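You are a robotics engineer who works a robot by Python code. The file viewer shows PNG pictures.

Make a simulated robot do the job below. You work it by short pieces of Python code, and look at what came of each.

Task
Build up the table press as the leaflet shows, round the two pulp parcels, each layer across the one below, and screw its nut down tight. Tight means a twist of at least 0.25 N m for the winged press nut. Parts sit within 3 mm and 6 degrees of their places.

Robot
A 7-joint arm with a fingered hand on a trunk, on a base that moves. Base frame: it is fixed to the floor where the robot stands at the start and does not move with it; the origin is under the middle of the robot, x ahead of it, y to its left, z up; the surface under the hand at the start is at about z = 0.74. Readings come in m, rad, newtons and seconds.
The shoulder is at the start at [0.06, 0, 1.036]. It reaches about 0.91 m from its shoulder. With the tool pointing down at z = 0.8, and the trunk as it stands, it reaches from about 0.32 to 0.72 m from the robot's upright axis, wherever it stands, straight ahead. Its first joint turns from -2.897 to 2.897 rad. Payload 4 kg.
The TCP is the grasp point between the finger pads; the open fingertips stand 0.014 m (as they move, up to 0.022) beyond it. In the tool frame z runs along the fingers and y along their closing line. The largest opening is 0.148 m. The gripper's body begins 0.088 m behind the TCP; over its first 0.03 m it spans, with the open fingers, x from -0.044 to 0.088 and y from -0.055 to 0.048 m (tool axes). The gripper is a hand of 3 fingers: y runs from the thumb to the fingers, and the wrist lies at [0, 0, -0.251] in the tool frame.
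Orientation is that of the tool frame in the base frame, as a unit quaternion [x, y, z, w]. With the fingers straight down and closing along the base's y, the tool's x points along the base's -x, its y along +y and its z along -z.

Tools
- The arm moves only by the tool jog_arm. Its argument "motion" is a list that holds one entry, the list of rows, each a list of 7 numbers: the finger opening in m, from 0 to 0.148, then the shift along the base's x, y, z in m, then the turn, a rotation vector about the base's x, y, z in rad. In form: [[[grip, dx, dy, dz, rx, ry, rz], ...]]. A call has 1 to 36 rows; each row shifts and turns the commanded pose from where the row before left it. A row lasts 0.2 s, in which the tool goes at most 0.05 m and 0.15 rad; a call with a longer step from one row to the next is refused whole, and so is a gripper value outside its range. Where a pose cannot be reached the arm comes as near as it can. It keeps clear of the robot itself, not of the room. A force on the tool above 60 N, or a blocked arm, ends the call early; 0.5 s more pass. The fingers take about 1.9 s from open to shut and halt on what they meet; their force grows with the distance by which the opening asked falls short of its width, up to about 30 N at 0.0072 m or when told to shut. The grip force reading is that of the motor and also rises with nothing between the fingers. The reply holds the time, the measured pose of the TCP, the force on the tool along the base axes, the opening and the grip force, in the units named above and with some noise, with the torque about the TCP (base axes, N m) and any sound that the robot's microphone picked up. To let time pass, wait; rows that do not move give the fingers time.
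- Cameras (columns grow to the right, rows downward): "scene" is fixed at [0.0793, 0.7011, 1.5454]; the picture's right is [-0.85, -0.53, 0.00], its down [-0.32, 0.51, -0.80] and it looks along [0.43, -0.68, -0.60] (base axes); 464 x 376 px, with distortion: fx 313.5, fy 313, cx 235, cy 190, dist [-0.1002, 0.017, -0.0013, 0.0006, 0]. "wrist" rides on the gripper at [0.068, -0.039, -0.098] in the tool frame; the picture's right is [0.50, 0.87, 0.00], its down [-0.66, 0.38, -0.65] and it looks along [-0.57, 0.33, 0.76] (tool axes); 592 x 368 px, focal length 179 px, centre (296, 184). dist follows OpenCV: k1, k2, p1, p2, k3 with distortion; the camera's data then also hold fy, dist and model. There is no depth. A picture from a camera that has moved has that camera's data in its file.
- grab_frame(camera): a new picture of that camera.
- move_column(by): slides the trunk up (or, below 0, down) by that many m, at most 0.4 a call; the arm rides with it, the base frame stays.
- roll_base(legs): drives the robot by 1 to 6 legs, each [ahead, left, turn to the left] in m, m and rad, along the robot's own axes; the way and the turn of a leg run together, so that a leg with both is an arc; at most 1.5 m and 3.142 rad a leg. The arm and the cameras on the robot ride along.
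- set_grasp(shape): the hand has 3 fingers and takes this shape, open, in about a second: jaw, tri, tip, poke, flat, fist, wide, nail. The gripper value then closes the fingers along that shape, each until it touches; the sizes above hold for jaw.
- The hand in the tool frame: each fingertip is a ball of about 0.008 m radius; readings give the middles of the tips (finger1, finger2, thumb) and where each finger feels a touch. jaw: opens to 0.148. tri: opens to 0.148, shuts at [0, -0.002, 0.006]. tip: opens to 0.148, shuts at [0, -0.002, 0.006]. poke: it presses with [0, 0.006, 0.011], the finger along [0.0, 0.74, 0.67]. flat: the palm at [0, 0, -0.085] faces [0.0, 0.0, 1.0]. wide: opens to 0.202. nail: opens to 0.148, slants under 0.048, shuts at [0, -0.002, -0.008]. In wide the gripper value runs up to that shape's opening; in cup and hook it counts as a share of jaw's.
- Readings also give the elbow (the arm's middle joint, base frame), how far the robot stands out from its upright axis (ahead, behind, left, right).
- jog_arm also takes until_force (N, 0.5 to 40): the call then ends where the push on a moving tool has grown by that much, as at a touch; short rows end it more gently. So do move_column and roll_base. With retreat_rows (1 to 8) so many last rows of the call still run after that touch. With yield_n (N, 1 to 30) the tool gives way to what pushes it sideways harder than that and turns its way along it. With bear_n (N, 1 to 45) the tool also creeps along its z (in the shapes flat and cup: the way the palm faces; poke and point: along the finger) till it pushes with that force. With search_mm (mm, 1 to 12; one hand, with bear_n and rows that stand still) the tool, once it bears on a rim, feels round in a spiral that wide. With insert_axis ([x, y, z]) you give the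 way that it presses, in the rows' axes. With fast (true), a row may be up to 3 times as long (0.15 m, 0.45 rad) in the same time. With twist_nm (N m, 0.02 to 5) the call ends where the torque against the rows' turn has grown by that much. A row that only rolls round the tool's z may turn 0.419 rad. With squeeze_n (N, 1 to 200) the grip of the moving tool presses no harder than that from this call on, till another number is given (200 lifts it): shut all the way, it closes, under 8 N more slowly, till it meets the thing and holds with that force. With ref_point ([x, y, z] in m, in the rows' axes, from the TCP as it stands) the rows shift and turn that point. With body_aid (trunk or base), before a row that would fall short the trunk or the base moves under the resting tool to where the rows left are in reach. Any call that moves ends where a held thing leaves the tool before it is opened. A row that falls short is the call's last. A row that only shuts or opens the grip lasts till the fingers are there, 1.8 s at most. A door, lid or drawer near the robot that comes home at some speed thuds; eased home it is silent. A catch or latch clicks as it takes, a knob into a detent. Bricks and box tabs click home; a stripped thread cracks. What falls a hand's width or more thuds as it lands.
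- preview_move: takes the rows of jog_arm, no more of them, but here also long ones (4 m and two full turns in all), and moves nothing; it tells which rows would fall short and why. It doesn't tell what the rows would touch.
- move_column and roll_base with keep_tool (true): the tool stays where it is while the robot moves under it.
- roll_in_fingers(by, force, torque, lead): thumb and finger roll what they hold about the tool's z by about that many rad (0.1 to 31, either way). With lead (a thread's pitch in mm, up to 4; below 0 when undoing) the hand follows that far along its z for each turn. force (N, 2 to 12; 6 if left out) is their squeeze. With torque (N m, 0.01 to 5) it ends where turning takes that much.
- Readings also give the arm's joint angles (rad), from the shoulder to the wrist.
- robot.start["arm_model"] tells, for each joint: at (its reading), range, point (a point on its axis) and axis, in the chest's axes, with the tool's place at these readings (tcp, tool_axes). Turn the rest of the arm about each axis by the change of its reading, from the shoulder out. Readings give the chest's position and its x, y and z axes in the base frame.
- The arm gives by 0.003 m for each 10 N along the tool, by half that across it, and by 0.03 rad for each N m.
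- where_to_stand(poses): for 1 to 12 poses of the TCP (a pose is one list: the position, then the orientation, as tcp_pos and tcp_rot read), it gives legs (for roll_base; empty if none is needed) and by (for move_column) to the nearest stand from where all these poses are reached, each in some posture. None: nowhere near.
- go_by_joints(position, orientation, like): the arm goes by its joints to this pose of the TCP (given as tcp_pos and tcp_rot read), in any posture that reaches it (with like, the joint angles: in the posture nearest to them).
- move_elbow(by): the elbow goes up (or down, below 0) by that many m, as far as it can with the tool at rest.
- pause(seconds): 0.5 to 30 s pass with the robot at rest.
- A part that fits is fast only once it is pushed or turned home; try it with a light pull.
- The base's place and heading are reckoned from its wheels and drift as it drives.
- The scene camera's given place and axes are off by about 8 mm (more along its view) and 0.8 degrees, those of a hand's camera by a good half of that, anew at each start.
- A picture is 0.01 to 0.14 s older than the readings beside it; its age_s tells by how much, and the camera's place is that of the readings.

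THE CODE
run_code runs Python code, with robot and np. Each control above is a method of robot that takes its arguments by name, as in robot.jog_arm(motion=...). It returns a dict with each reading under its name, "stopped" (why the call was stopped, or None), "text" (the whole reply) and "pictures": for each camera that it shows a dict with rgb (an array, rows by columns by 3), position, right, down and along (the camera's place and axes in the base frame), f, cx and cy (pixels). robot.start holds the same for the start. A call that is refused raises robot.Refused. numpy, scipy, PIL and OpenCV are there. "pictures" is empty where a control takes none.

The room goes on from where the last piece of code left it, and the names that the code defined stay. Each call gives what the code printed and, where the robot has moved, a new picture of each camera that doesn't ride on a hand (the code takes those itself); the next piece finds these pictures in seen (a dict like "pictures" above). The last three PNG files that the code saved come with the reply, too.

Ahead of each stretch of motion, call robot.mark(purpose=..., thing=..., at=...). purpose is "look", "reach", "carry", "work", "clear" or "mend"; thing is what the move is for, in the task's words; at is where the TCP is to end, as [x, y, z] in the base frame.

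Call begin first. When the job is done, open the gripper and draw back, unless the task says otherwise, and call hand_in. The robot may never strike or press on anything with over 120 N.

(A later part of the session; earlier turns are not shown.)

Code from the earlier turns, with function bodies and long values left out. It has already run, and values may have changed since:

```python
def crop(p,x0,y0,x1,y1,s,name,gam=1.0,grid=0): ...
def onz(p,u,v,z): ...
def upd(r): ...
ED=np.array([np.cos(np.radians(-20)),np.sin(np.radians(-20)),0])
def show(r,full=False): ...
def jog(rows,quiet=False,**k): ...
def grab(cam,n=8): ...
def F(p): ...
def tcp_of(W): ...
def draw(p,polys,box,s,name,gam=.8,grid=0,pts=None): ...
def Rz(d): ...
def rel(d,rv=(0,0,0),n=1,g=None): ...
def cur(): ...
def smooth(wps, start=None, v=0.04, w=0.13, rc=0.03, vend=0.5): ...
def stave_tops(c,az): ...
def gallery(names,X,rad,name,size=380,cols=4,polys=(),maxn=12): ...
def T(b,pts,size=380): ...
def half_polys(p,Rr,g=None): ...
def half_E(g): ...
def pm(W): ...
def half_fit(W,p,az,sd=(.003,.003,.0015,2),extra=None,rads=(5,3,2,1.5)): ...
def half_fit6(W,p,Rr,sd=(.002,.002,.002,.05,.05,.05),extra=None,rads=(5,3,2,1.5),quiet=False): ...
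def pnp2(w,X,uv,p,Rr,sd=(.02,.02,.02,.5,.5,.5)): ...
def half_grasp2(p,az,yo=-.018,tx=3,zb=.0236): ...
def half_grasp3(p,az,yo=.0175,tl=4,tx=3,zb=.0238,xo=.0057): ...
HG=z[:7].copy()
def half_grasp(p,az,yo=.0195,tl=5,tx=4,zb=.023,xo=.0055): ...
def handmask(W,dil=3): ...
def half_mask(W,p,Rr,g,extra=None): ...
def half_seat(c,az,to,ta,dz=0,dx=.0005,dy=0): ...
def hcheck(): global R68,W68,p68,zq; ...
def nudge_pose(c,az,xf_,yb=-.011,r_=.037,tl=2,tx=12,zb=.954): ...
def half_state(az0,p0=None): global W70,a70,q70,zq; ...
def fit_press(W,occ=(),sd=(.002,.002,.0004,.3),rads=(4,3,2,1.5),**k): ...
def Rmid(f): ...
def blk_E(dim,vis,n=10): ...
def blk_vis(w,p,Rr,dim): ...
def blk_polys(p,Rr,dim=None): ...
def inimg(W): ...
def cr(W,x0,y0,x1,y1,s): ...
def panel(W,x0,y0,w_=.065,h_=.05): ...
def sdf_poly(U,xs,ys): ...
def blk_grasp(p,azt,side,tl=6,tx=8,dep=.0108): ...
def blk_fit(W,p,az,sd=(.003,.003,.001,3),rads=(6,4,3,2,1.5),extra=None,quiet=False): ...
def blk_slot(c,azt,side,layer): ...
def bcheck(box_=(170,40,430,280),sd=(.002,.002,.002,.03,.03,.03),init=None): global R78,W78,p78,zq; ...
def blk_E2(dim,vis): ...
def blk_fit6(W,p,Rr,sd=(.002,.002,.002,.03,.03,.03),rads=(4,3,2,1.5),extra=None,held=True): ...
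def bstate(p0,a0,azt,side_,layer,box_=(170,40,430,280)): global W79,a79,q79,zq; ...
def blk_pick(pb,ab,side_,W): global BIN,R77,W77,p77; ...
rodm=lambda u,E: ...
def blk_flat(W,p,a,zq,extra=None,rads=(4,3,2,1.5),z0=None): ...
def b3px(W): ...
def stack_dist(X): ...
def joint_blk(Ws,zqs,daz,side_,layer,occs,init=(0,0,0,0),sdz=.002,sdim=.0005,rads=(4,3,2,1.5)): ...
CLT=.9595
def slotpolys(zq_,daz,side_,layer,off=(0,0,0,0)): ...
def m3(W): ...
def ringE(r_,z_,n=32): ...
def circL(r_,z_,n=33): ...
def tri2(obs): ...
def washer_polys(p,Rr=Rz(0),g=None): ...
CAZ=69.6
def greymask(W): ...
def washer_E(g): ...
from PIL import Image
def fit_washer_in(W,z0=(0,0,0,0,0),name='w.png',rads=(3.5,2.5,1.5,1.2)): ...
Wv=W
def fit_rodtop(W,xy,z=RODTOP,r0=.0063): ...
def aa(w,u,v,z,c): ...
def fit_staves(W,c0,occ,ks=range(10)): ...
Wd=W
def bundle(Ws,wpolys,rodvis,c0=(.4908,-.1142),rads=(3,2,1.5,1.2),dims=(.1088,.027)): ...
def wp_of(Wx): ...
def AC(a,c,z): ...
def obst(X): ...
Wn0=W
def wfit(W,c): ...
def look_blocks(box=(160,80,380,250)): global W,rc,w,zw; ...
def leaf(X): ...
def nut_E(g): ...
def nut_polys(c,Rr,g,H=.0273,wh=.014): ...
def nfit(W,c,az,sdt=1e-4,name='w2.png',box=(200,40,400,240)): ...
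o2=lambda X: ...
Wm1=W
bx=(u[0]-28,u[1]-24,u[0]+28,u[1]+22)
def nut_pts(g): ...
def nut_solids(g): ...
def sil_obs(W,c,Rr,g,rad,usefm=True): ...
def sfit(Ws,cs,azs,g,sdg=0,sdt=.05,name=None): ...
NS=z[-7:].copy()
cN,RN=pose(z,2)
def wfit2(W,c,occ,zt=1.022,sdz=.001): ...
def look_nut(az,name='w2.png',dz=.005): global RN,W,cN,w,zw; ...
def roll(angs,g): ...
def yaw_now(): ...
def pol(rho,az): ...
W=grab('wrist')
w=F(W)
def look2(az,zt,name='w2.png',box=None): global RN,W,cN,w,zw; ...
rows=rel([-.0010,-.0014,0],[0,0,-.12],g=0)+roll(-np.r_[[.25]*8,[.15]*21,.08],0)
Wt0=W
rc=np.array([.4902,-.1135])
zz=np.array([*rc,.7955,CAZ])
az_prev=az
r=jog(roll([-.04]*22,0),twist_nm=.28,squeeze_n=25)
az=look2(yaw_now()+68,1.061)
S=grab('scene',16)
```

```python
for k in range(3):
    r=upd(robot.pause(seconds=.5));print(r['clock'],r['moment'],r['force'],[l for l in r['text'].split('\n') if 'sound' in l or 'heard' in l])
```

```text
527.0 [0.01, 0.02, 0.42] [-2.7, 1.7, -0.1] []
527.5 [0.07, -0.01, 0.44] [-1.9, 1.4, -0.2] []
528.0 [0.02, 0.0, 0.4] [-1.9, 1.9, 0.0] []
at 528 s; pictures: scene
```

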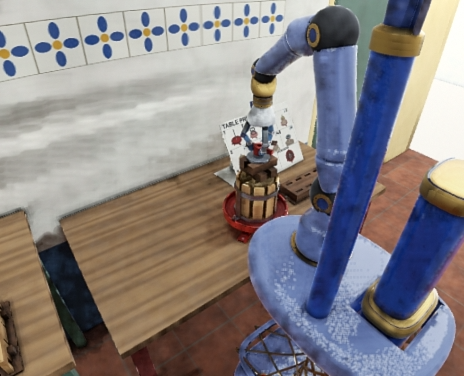

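```python
robot.mark(purpose="clear",thing="winged press nut",at=[.487,-.112,1.11])
az_t=az
r=jog(rel([0,0,0],g=0),squeeze_n=4,quiet=True)
r=jog(rel([.001,-.001,0],[0,0,.07],g=.045)+rel([0,0,.004],[0,0,.05],g=.06)+rel([0,0,.02],g=.07)+rel([0,0,.022],g=.08)+rel([0,0,.012],g=.09))
az=look2(az_t,1.0618);print('nut change',az-az_t);Wf1=W
crop(W,150,0,450,220,4,'w.png',gam=.8,grid=20)
S=grab('scene',16);crop(S,bx[0]-20,bx[1]-10,bx[2]+25,bx[3]+80,8,'s.png',gam=.8)
```

```text
t 530.2 P [ 0.4874 -0.1132  1.1111] F [1.0, -0.4, 0.4] M [0.0, 0.04, -0.02] gap 0.0793 gf 0.0 stop None
    joints allow a turn about the tool's z of: [0.873, -5.061]
top [ 0.4893 -0.1117  1.0611] in tool [ 0.0008 -0.0006  0.0509] bottom in tool [ 0.0012 -0.0007  0.0797] az -186.6 tilt [-0.32 -0.41] +- [0.35 0.39] n 106
top [ 0.4893 -0.1117  1.061 ] in tool [ 0.0008 -0.0006  0.051 ] bottom in tool [ 0.0012 -0.0007  0.0798] az -186.6 tilt [-0.32 -0.42] +- [0.35 0.39] n 106
fit [ 0.4911 -0.112   1.0223] 
  sd [0.0001 0.0001 0.0004] n [60] med 0.25
gap to washer -0.0009 tcp-nut [-0.0007  0.0002  0.051 ]
nut change -1.326261142798927
at 530 s; pictures: scene, w2.png, w.png, s.png
```

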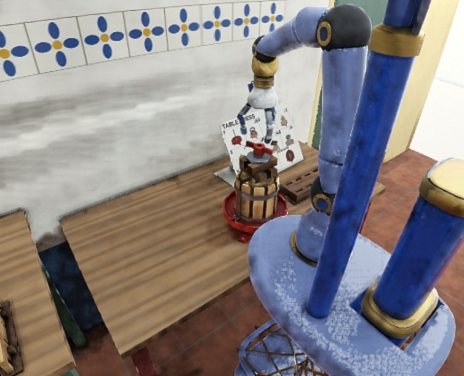

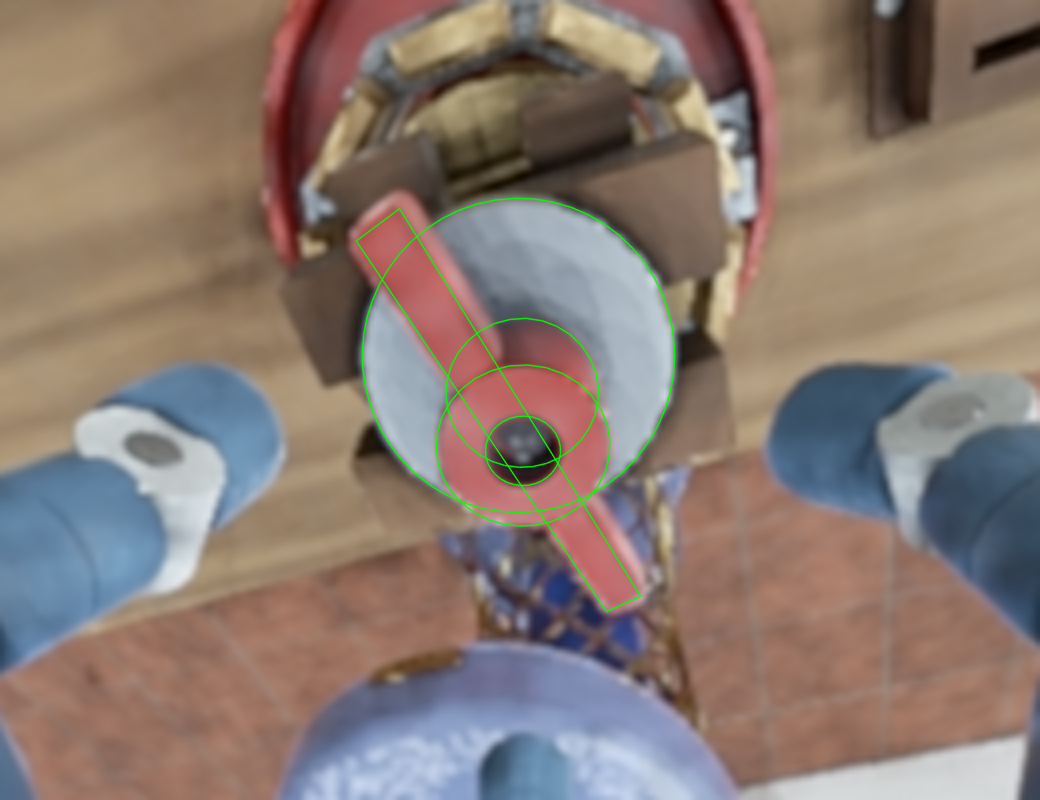

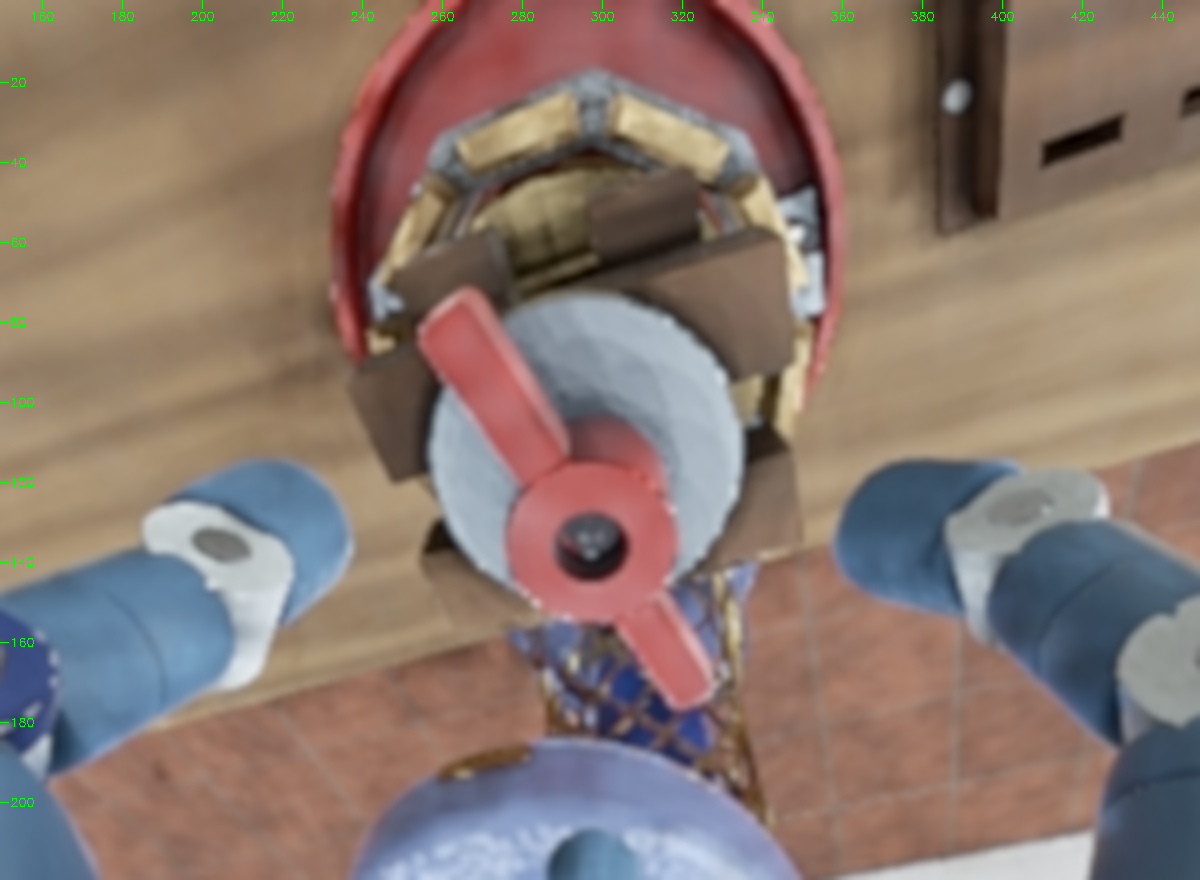

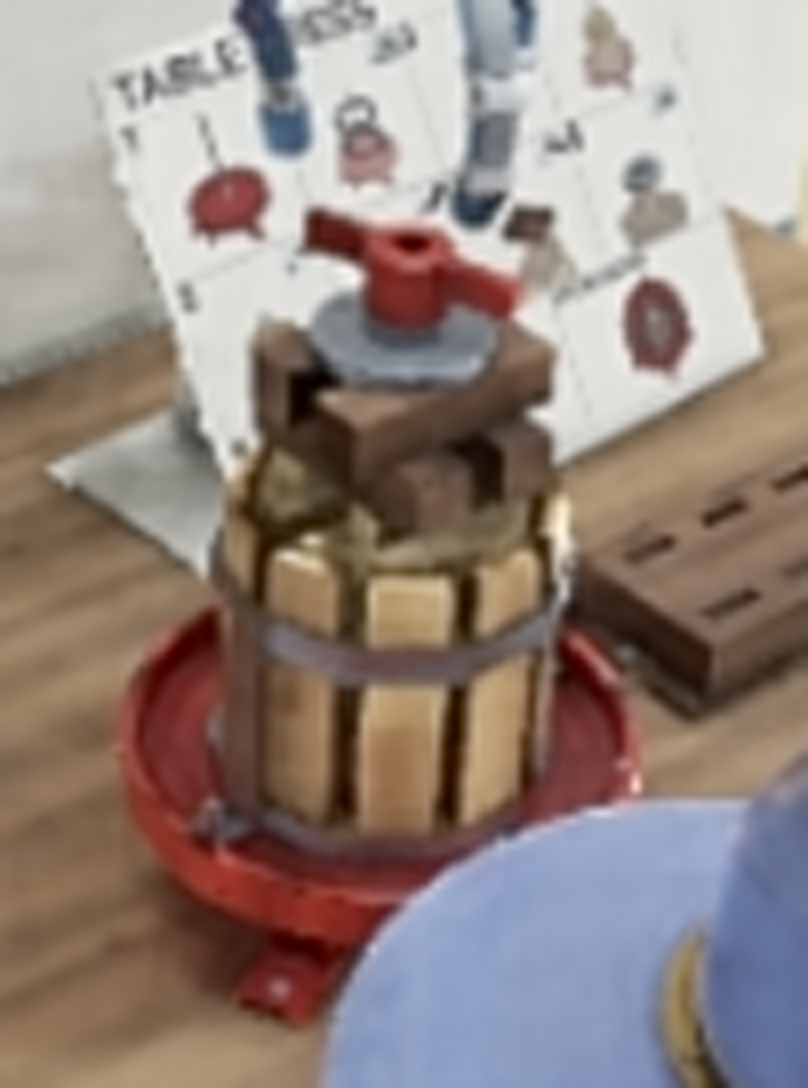

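```python
for ref in (cN[:2],):
    for z_ in (1.0125,1.0135):
        print(z_,'b4',[aa(w,*u,z_,ref).round(1) for u in[(236.5,94),(247.8,119.8),(345.8,60),(347.5,91)]],'b3',[aa(w,*u,z_,ref).round(1) for u in[(254.8,138.2),(346,111),(350.3,134.5)]])
zz=np.array([*cN[:2],.795,CAZ])
draw(w,slotpolys(zz,0,1,1)[1:2]+slotpolys(zz,0,-1,1)[1:2]+slotpolys(zz,-90,1,0)[1:2]+slotpolys(zz,-90,-1,0)[1:2]+stave_tops(np.array([*cN[:2],.7945]),CAZ),(220,5,375,175),7,'w.png',gam=.7,grid=10)
```

```text
1.0125 b4 [array([ 51.1, -39. ]), array([ 52.5, -12.1]), array([-56.4, -34.6]), array([-54.9,  -8.5])] b3 [array([54.8, 10. ]), array([-51.1,  10.6]), array([-52.6,  38.9])]
1.0135 b4 [array([ 50.7, -39.1]), array([ 52.1, -12.4]), array([-56.3, -34.8]), array([-54.7,  -8.8])] b3 [array([54.5,  9.6]), array([-50.9,  10.1]), array([-52.4,  38.3])]
at 530 s; pictures: w.png
```

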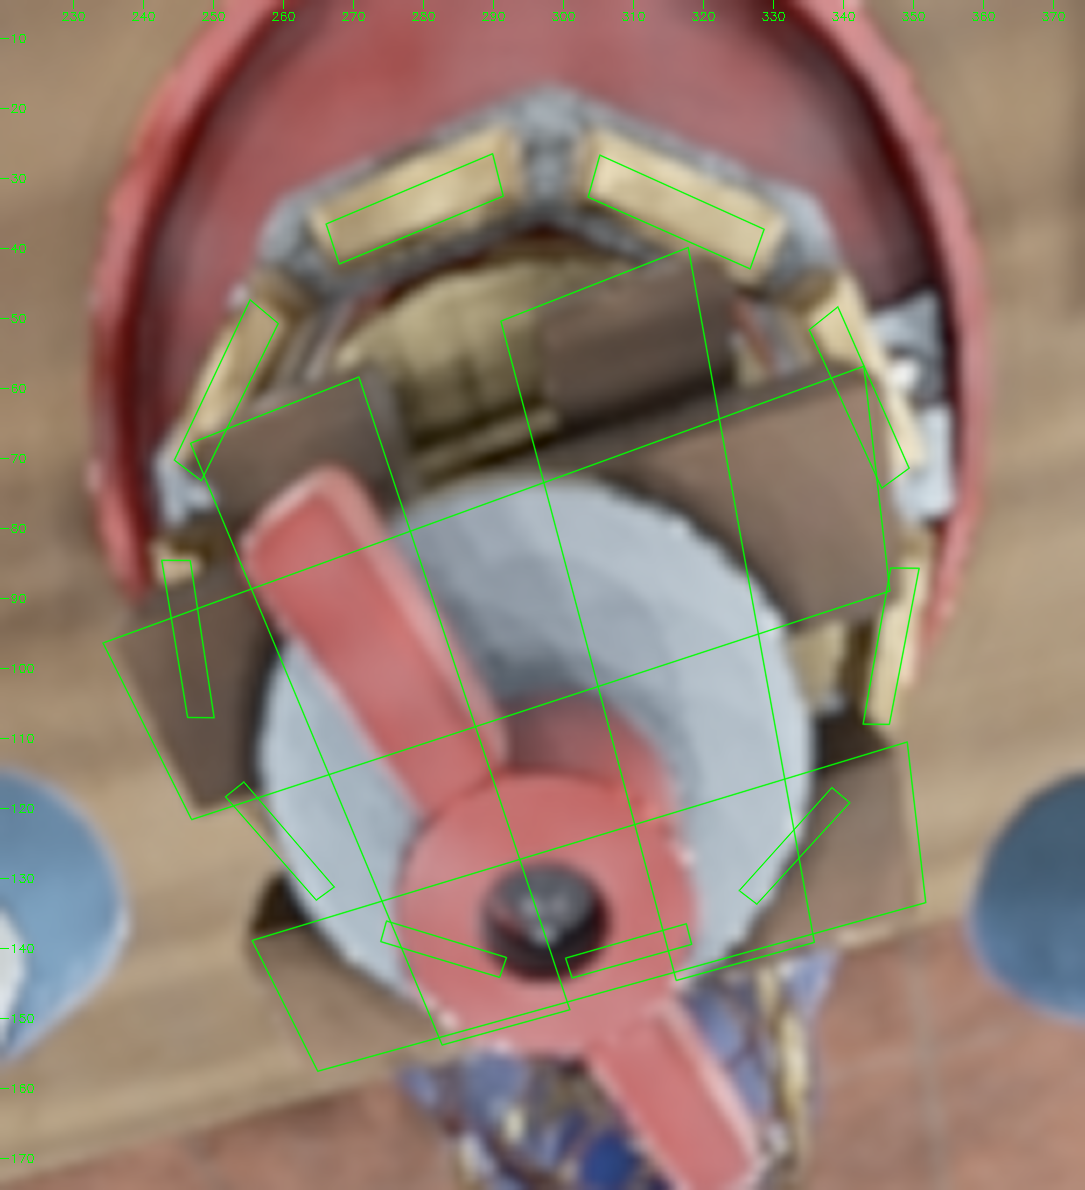

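```python
crop(Wf1,240,25,345,95,12,'w.png',gam=.6,grid=10)
crop(Wt0,230,30,350,100,10,'w2.png',gam=.6,grid=10)
crop(S,bx[0]+8,bx[1]+22,bx[2]+2,bx[3]+22,22,'s.png',gam=.6)
```

```text
at 530 s; pictures: w.png, w2.png, s.png
```

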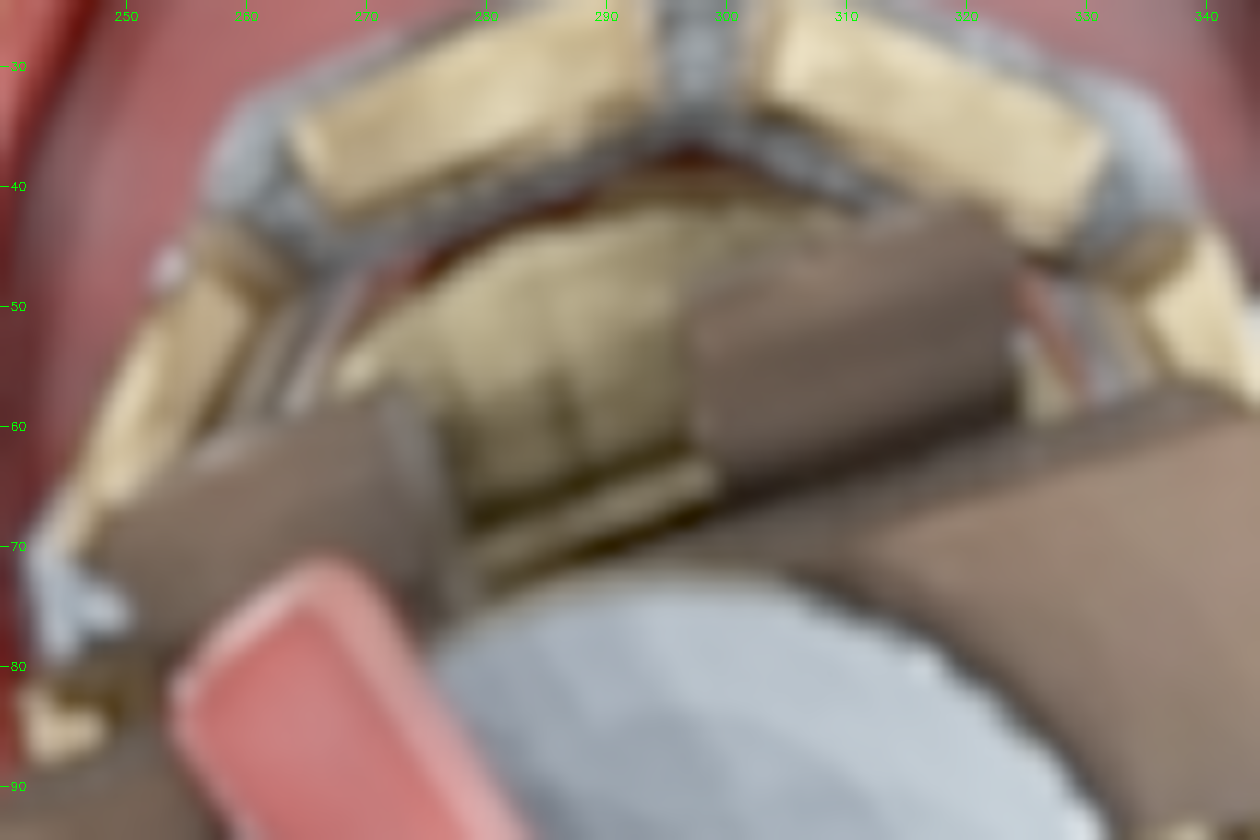

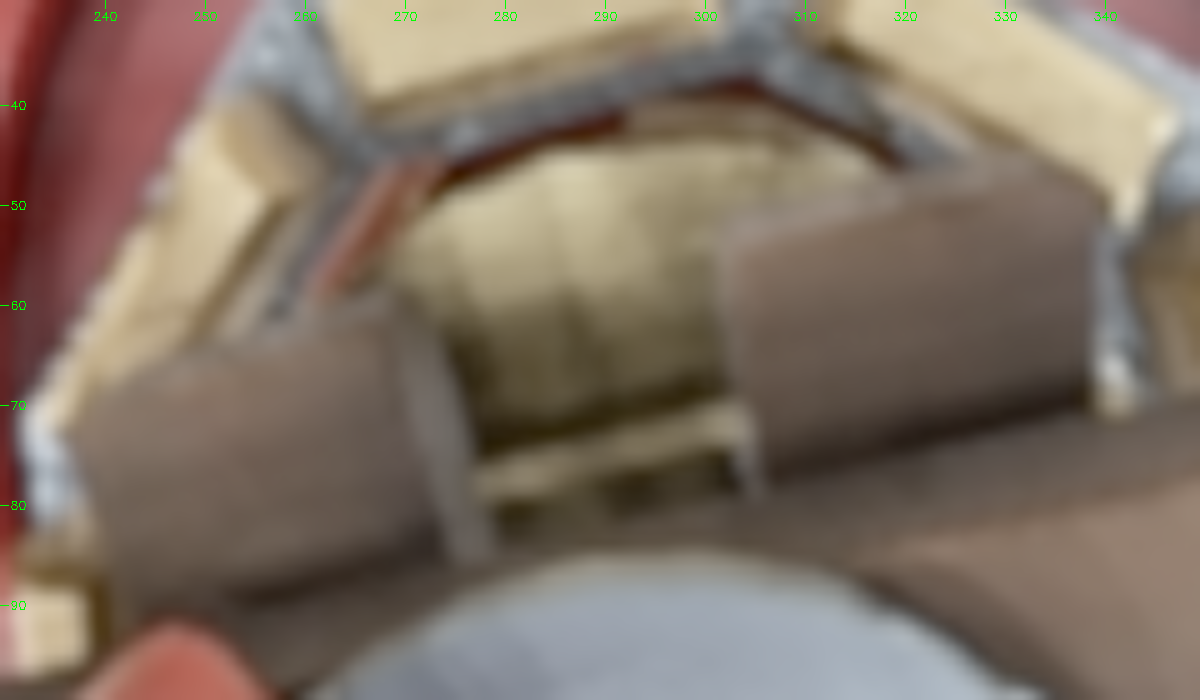

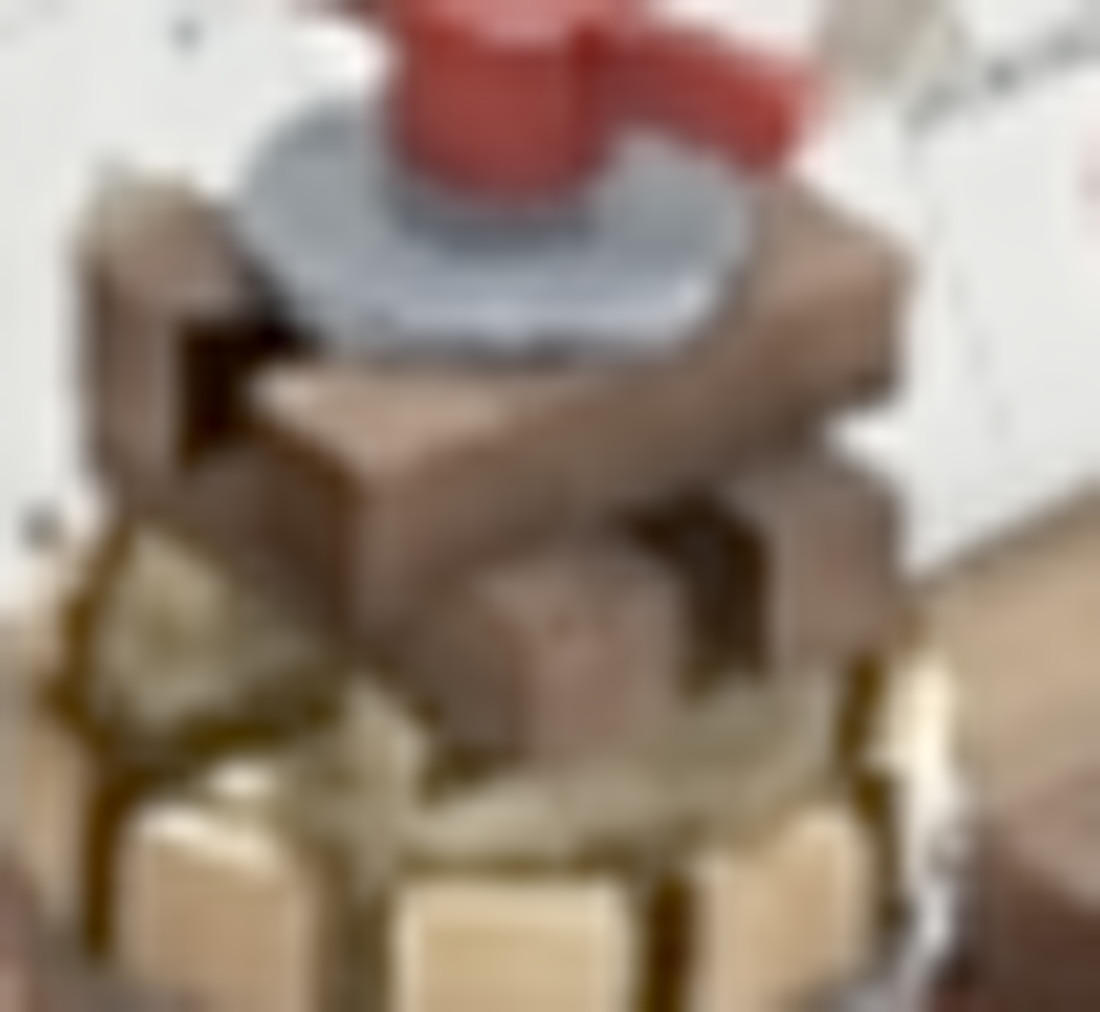

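```python
wf=F(Wf1);wt=F(Wt0)
for nm,ww,ref,pts,st in[('final',wf,cN[:2],[(296.8,51.5),(324,44),(271.2,60.3),(246.5,69.5)],[(263.3,35.3),(267.5,43.5),(291.3,33.5),(303.5,31.8),(327.3,45),(331.5,37)]),('0.15Nm',wt,np.array([.4890,-.1136]),[(303,54),(339.5,49),(268.3,62),(236.3,71.5)],[(261.8,30),(266,39.5),(301,30),(313.5,31),(341.5,50),(346.5,42)])]:
    print(nm,'b1',[aa(ww,*u,.9865,ref).round(1) for u in pts[:2]],'b2',[aa(ww,*u,.9865,ref).round(1) for u in pts[2:]]);print('   staves',[aa(ww,*u,.941,ref).round(1) for u in st])
print('cleat',[aa(wf,*u,.9595,cN[:2]).round(1) for u in[(278.5,69),(297.5,62.7),(279.5,73),(299,66)]])
wn=F(Wn0);crop(Wn0,205,35,355,150,8,'w.png',gam=.6,grid=10)
crop(Wd,265,15,385,130,8,'w2.png',gam=.6,grid=10)
```

```text
final b1 [array([-16. , -51.6]), array([-42.8, -49.3])] b2 [array([ 11. , -52.6]), array([ 38.7, -52.9])]
   staves [array([ 16.9, -73.9]), array([ 15.3, -65.7]), array([-14. , -65.8]), array([-27.7, -63.1]), array([-51.1, -43.4]), array([-57. , -49.1])]
0.15Nm b1 [array([-14.9, -52.8]), array([-41.2, -50.2])] b2 [array([ 11.4, -53.4]), array([ 37.5, -52.7])]
   staves [array([ 16.7, -73. ]), array([ 15.1, -66.1]), array([-16.9, -65.9]), array([-27.6, -62.9]), array([-51. , -44.2]), array([-55.7, -49.2])]
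cleat [array([  9.9, -40.2]), array([-13.2, -39.4]), array([ 10.2, -36.1]), array([-13.9, -35.9])]
at 530 s; pictures: w.png, w2.png
```

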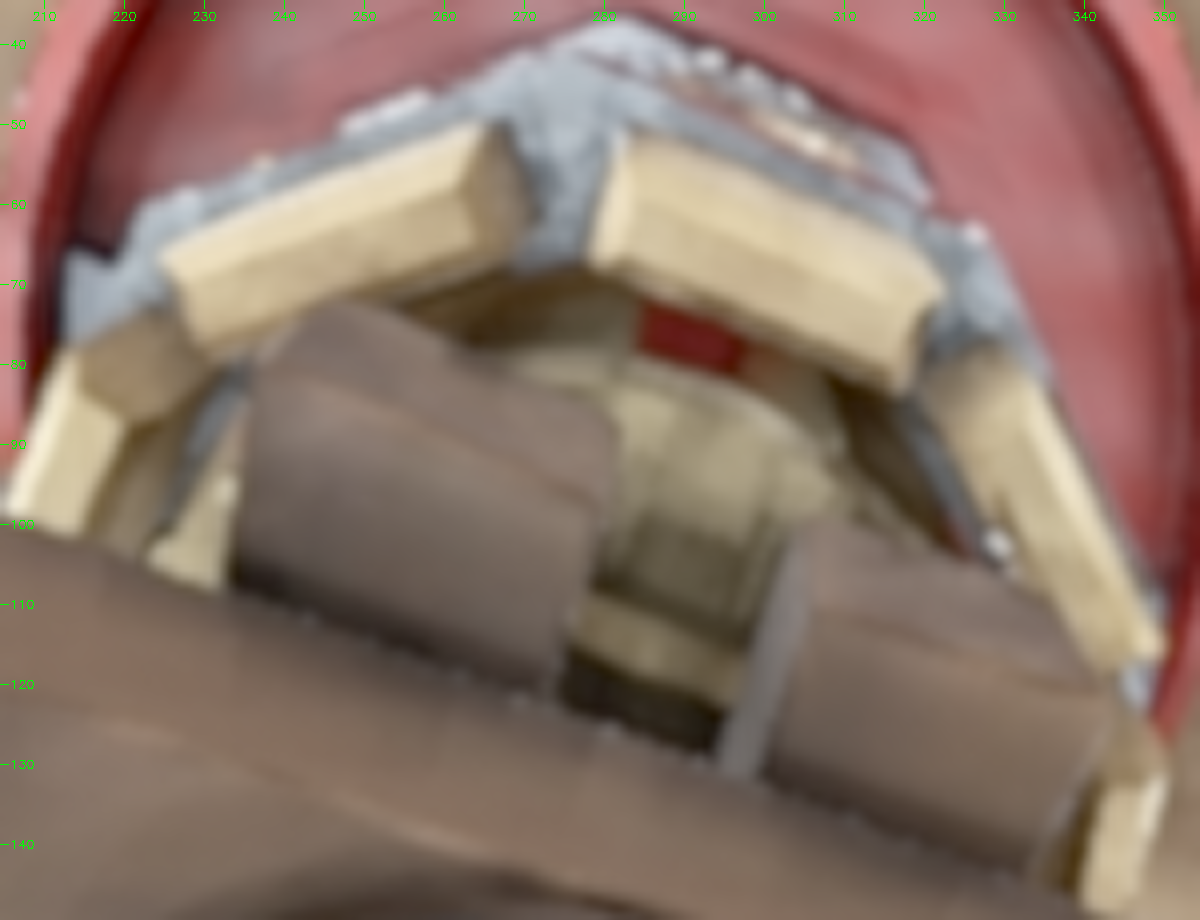

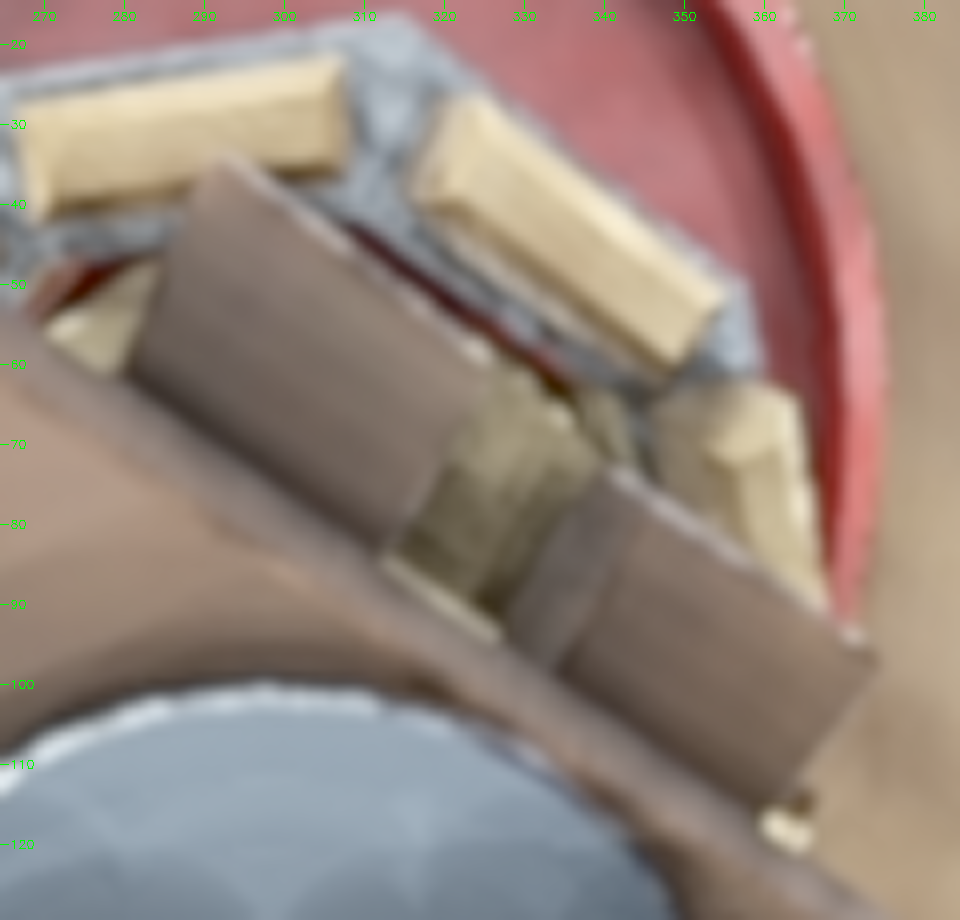

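```python
ref=np.array([.4906,-.1158])
print('pre-nut near ends b1',[aa(wn,*u,.9865,ref).round(1) for u in[(236.3,82),(280.5,97)]],'b2',[aa(wn,*u,.9865,ref).round(1) for u in[(305,110.5),(343.5,122)]],'stave',[aa(wn,*u,.941,ref).round(1) for u in[(283.5,60),(318,75),(282,68),(317,83)]])
P0,R0=cur();camo=F(Wf1)['position']-tcp_of(Wf1)[0];print(camo)
tg=np.array([.4893+.028*ED[0]-camo[0],-.112+.028*ED[1]-camo[1],1.135]);print(tg)
robot.mark(purpose="clear",thing="table press",at=list(map(float,tg)))
r=jog(smooth([(tg,R0,.13)],v=.02))
W=grab('wrist');w=F(W);Wf2=W
crop(W,210,0,390,140,7,'w.png',gam=.6,grid=10)
```

```text
pre-nut near ends b1 [array([-38.5,  56.3]), array([-11.4,  57.5])] b2 [array([ 6.1, 55.3]), array([33.6, 57.4])] stave [array([-16.2,  71. ]), array([12.8, 71.2]), array([-15.7,  65.7]), array([14.5, 65.8])]
[ 0.0577 -0.0427  0.0937]
[ 0.4579 -0.0789  1.135 ]
t 531.8 P [ 0.4571 -0.0785  1.1356] F [0.6, 0.6, -0.3] M [0.0, 0.01, -0.01] gap 0.124 gf 0.0 stop None
    joints allow a turn about the tool's z of: [0.698, -5.236]
at 532 s; pictures: scene, w.png
```

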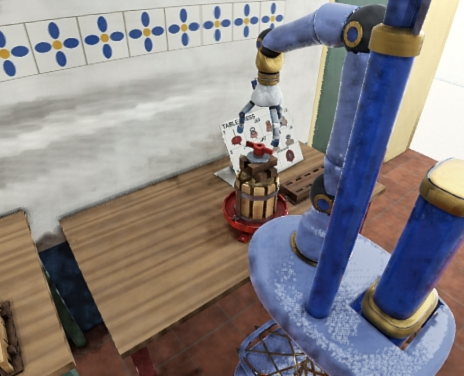

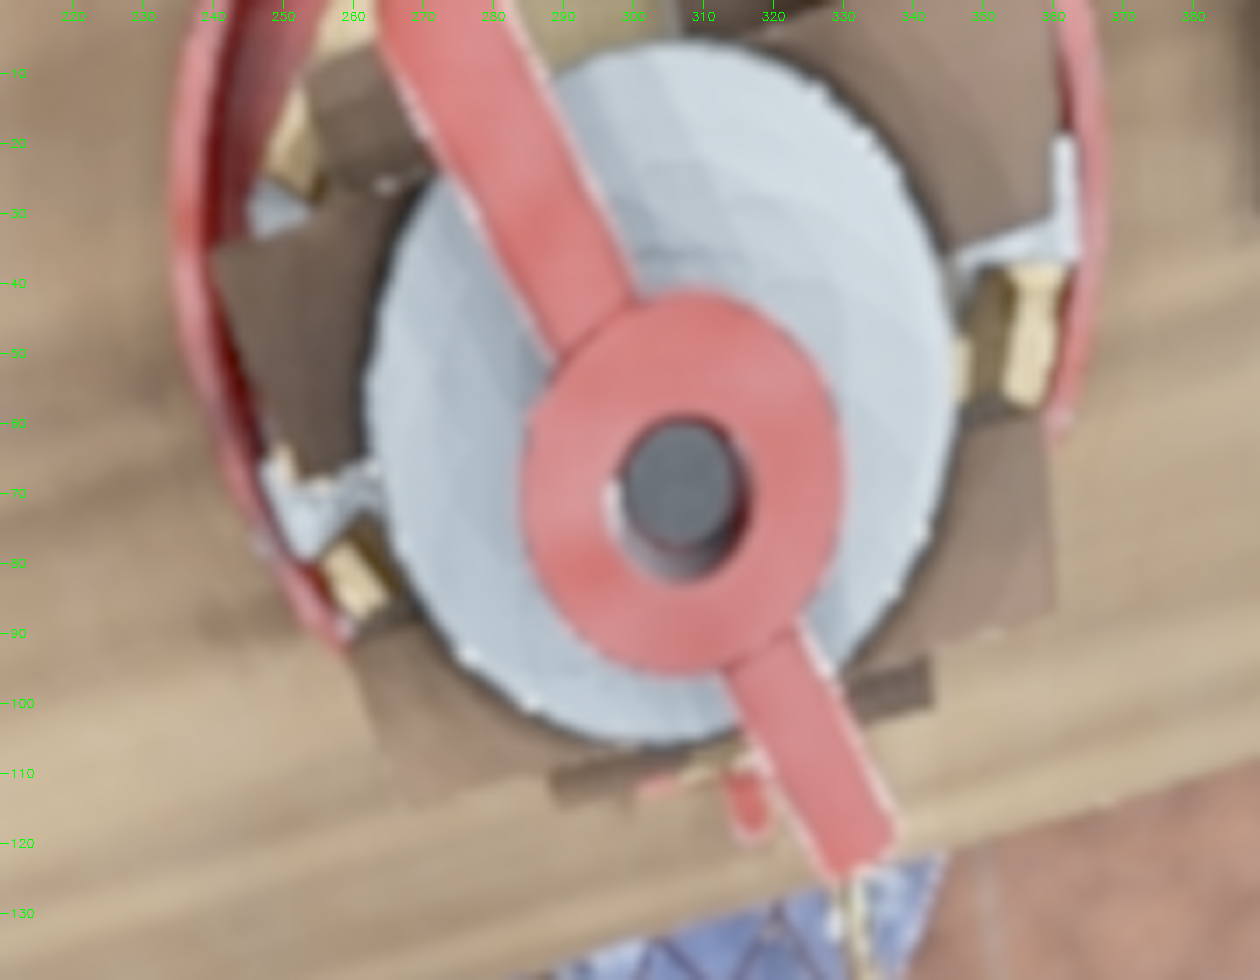

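```python
z,pose=sfit([Wf2],[np.array([.4893,-.112,1.061])],[-186.6],NS,sdt=.005);c2=z[:3]
print('rod top',onz(w,306.8,68.3,1.0507),onz(w,306.8,68.3,c2[2]-.0105));rc=c2[:2]
zw=wfit2(Wf2,rc,[[c2+Rz(z[3]).apply(s_)] for s_ in nut_solids(NS)])
print('b1 near outer',aa(w,343,100.3,.9865,rc).round(1),'b2 near outer',aa(w,289.3,114.5,.9865,rc).round(1),'b2 far outer',aa(w,252.5,9,.9865,rc).round(1))
print('b4',[aa(w,*u,1.013,rc).round(1) for u in[(239.8,35.8),(252.5,69),(359.5,30.5)]],'b3',[aa(w,*u,1.013,rc).round(1) for u in[(259.5,91.5),(268,114.5),(357.8,59),(360.3,86.5)]])
zz=np.array([*rc,.795,CAZ])
draw(w,slotpolys(zz,0,1,1)[1:2]+slotpolys(zz,0,-1,1)[1:2]+slotpolys(zz,-90,1,0)[1:2]+slotpolys(zz,-90,-1,0)[1:2]+stave_tops(np.array([*rc,.7945]),CAZ),(225,0,380,130),8,'w.png',gam=.6,grid=10)
crop(W,275,85,355,125,14,'w2.png',gam=.7,grid=10)
```

```text
top [ 0.4879 -0.1134  1.0616] in tool [ 0.0441 -0.0161  0.0748] bottom in tool [ 0.0442 -0.0159  0.1036] az -185.6 tilt [-0.22  0.44] +- [0.26 0.36] n 140
rod top [ 0.4881 -0.1138  1.0507] [ 0.4882 -0.1139  1.0511]
fit [ 0.4891 -0.113   1.0218] 
  sd [0.0001 0.0001 0.0003] n [75] med 0.22
b1 near outer [-36.4  57.2] b2 near outer [35.4 53.7] b2 far outer [ 36.9 -54. ]
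b4 [array([ 52.5, -38.3]), array([ 53.1, -10.8]), array([-54.9,  -8.6])] b3 [array([55.2, 10.9]), array([56.2, 37.2]), array([-51.6,  13.1]), array([-52.2,  39.3])]
at 532 s; pictures: w.png, w2.png
```

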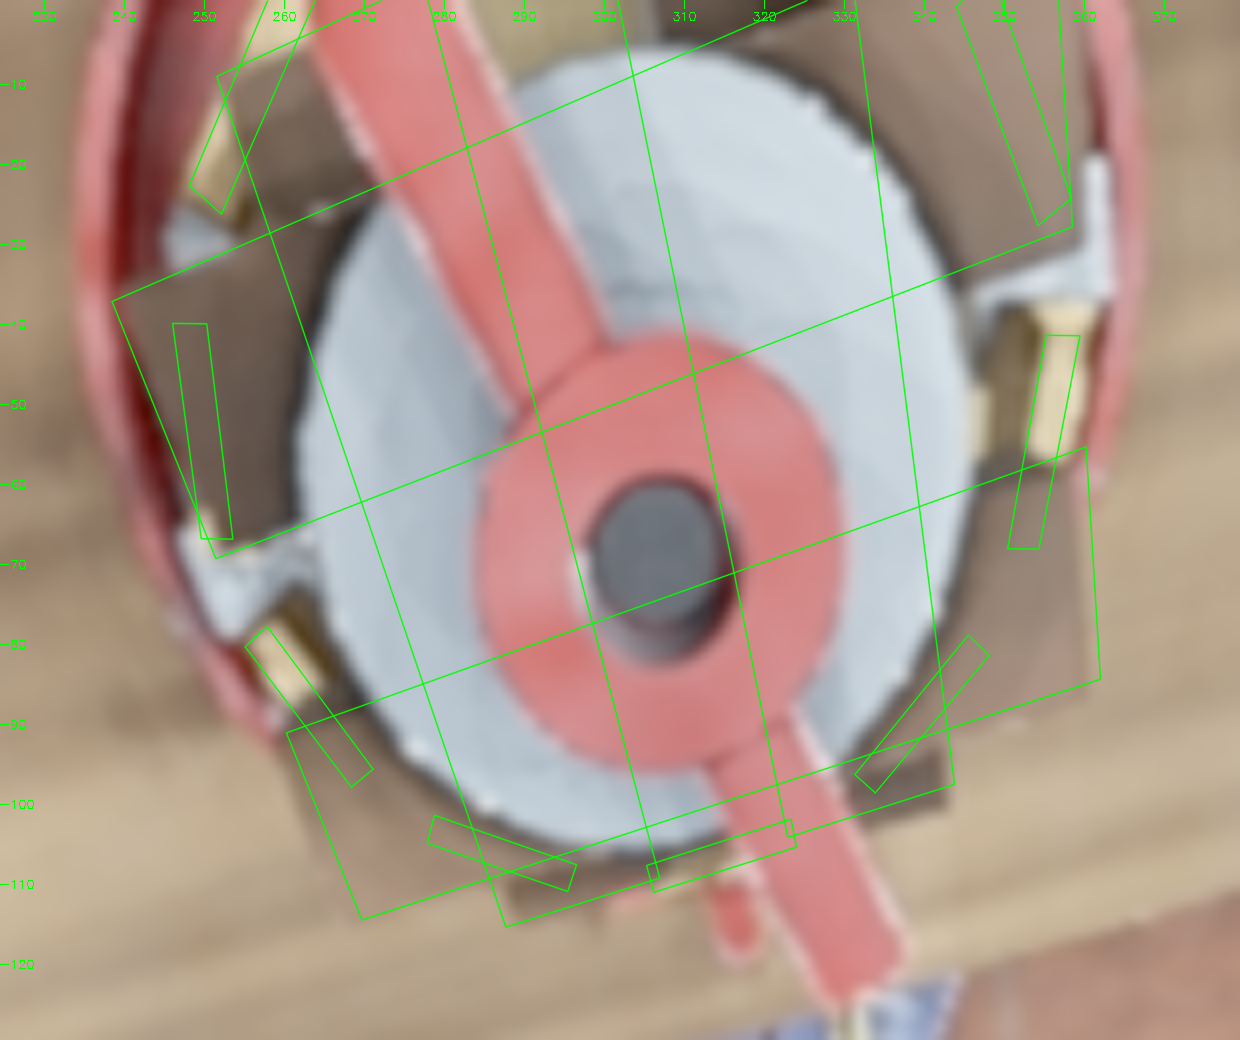

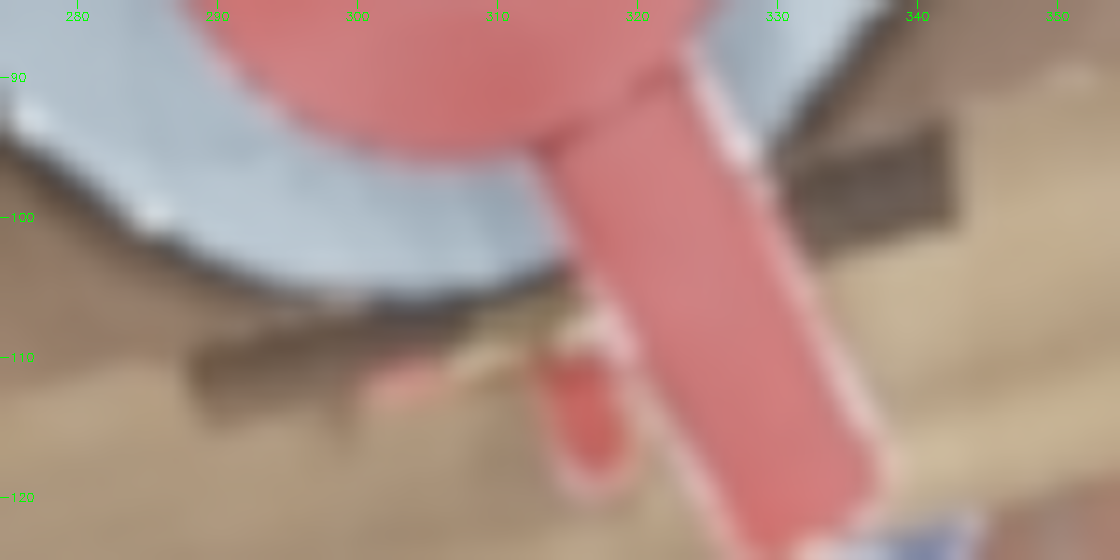

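```python
import types
fn=[k for k,v in globals().items() if isinstance(v,types.FunctionType)]
print(fn)
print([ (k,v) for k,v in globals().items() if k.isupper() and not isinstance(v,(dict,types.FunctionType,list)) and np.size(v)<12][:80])
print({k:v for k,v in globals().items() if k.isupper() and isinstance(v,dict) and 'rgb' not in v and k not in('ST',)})
```

```text
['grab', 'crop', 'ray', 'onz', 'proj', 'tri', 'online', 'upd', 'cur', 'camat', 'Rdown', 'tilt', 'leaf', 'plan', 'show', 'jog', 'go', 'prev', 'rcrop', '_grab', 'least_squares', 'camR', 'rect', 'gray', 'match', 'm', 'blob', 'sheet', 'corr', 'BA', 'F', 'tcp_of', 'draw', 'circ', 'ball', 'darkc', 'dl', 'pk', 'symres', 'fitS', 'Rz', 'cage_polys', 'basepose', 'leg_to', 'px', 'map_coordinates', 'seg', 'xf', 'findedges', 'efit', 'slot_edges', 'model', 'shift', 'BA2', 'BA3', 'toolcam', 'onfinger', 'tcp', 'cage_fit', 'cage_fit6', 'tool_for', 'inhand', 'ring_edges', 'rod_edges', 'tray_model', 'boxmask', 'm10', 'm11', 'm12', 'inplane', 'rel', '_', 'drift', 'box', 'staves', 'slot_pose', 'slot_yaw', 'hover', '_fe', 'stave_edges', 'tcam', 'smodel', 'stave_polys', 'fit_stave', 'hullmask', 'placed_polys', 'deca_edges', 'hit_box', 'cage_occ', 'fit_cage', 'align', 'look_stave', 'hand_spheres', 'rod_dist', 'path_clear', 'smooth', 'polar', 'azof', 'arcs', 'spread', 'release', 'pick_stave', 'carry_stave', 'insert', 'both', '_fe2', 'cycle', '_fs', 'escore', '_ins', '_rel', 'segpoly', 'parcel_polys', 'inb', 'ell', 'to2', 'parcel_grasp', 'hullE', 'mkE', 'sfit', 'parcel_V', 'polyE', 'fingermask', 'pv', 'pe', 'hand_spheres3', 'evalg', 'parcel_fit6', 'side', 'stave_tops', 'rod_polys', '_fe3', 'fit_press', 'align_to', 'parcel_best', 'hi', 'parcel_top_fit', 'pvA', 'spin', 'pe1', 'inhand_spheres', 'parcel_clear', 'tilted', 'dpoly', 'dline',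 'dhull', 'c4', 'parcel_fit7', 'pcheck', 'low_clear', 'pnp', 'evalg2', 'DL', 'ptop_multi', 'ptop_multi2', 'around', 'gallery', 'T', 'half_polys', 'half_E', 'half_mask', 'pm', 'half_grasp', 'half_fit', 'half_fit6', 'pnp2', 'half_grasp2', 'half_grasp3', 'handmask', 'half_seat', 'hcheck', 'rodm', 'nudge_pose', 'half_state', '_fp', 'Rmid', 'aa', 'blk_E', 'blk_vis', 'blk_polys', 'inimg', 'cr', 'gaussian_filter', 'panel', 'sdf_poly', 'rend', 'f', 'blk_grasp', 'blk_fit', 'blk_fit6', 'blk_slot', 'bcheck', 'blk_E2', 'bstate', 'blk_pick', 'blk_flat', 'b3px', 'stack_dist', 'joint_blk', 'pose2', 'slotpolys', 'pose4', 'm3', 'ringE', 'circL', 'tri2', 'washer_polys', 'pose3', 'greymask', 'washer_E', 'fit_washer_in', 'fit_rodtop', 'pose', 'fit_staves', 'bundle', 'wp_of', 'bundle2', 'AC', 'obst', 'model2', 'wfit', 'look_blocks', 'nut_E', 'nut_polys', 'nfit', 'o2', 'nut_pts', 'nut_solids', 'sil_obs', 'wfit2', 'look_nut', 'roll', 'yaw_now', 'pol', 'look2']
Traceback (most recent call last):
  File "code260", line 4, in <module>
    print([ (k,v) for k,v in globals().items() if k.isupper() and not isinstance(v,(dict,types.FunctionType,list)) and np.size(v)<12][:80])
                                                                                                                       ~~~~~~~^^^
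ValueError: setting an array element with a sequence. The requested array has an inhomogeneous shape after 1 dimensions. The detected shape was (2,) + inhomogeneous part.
at 532 s; pictures: none, as the robot has not moved
```

```python
def plates(c,dz=0,offs=((0,0,0),(0,0,0))):
    out=[]
    for a,o in zip((CAZ-90,CAZ+90),offs):
        out+=half_polys(np.array([c[0],c[1],CLT-HG[6]+dz])+Rz(CAZ).apply([o[0],o[1],0]),Rz(a+o[2]))[0:3:2]
    return out
ims=[]
for Wx,c,box_ in[(Wf1,(.4893,-.1117),(245,25,365,115)),(Wt0,(.4890,-.1136),(240,25,360,115)),(Wn0,(.4906,-.1158),(220,55,340,145)),(Wm1,(.4900,-.1154),(235,20,355,110)),(Wd,(.4904,-.1144),(235,35,355,125)),(Wv,(.4906,-.1138),(195,0,315,90))]:
    ims.append(draw(F(Wx),plates(c),box_,6,None,gam=.6))
Image.fromarray(np.vstack([np.hstack(ims[i:i+2]) for i in(0,2,4)])).save('w.png')
```

```text
at 532 s; pictures: w.png
```

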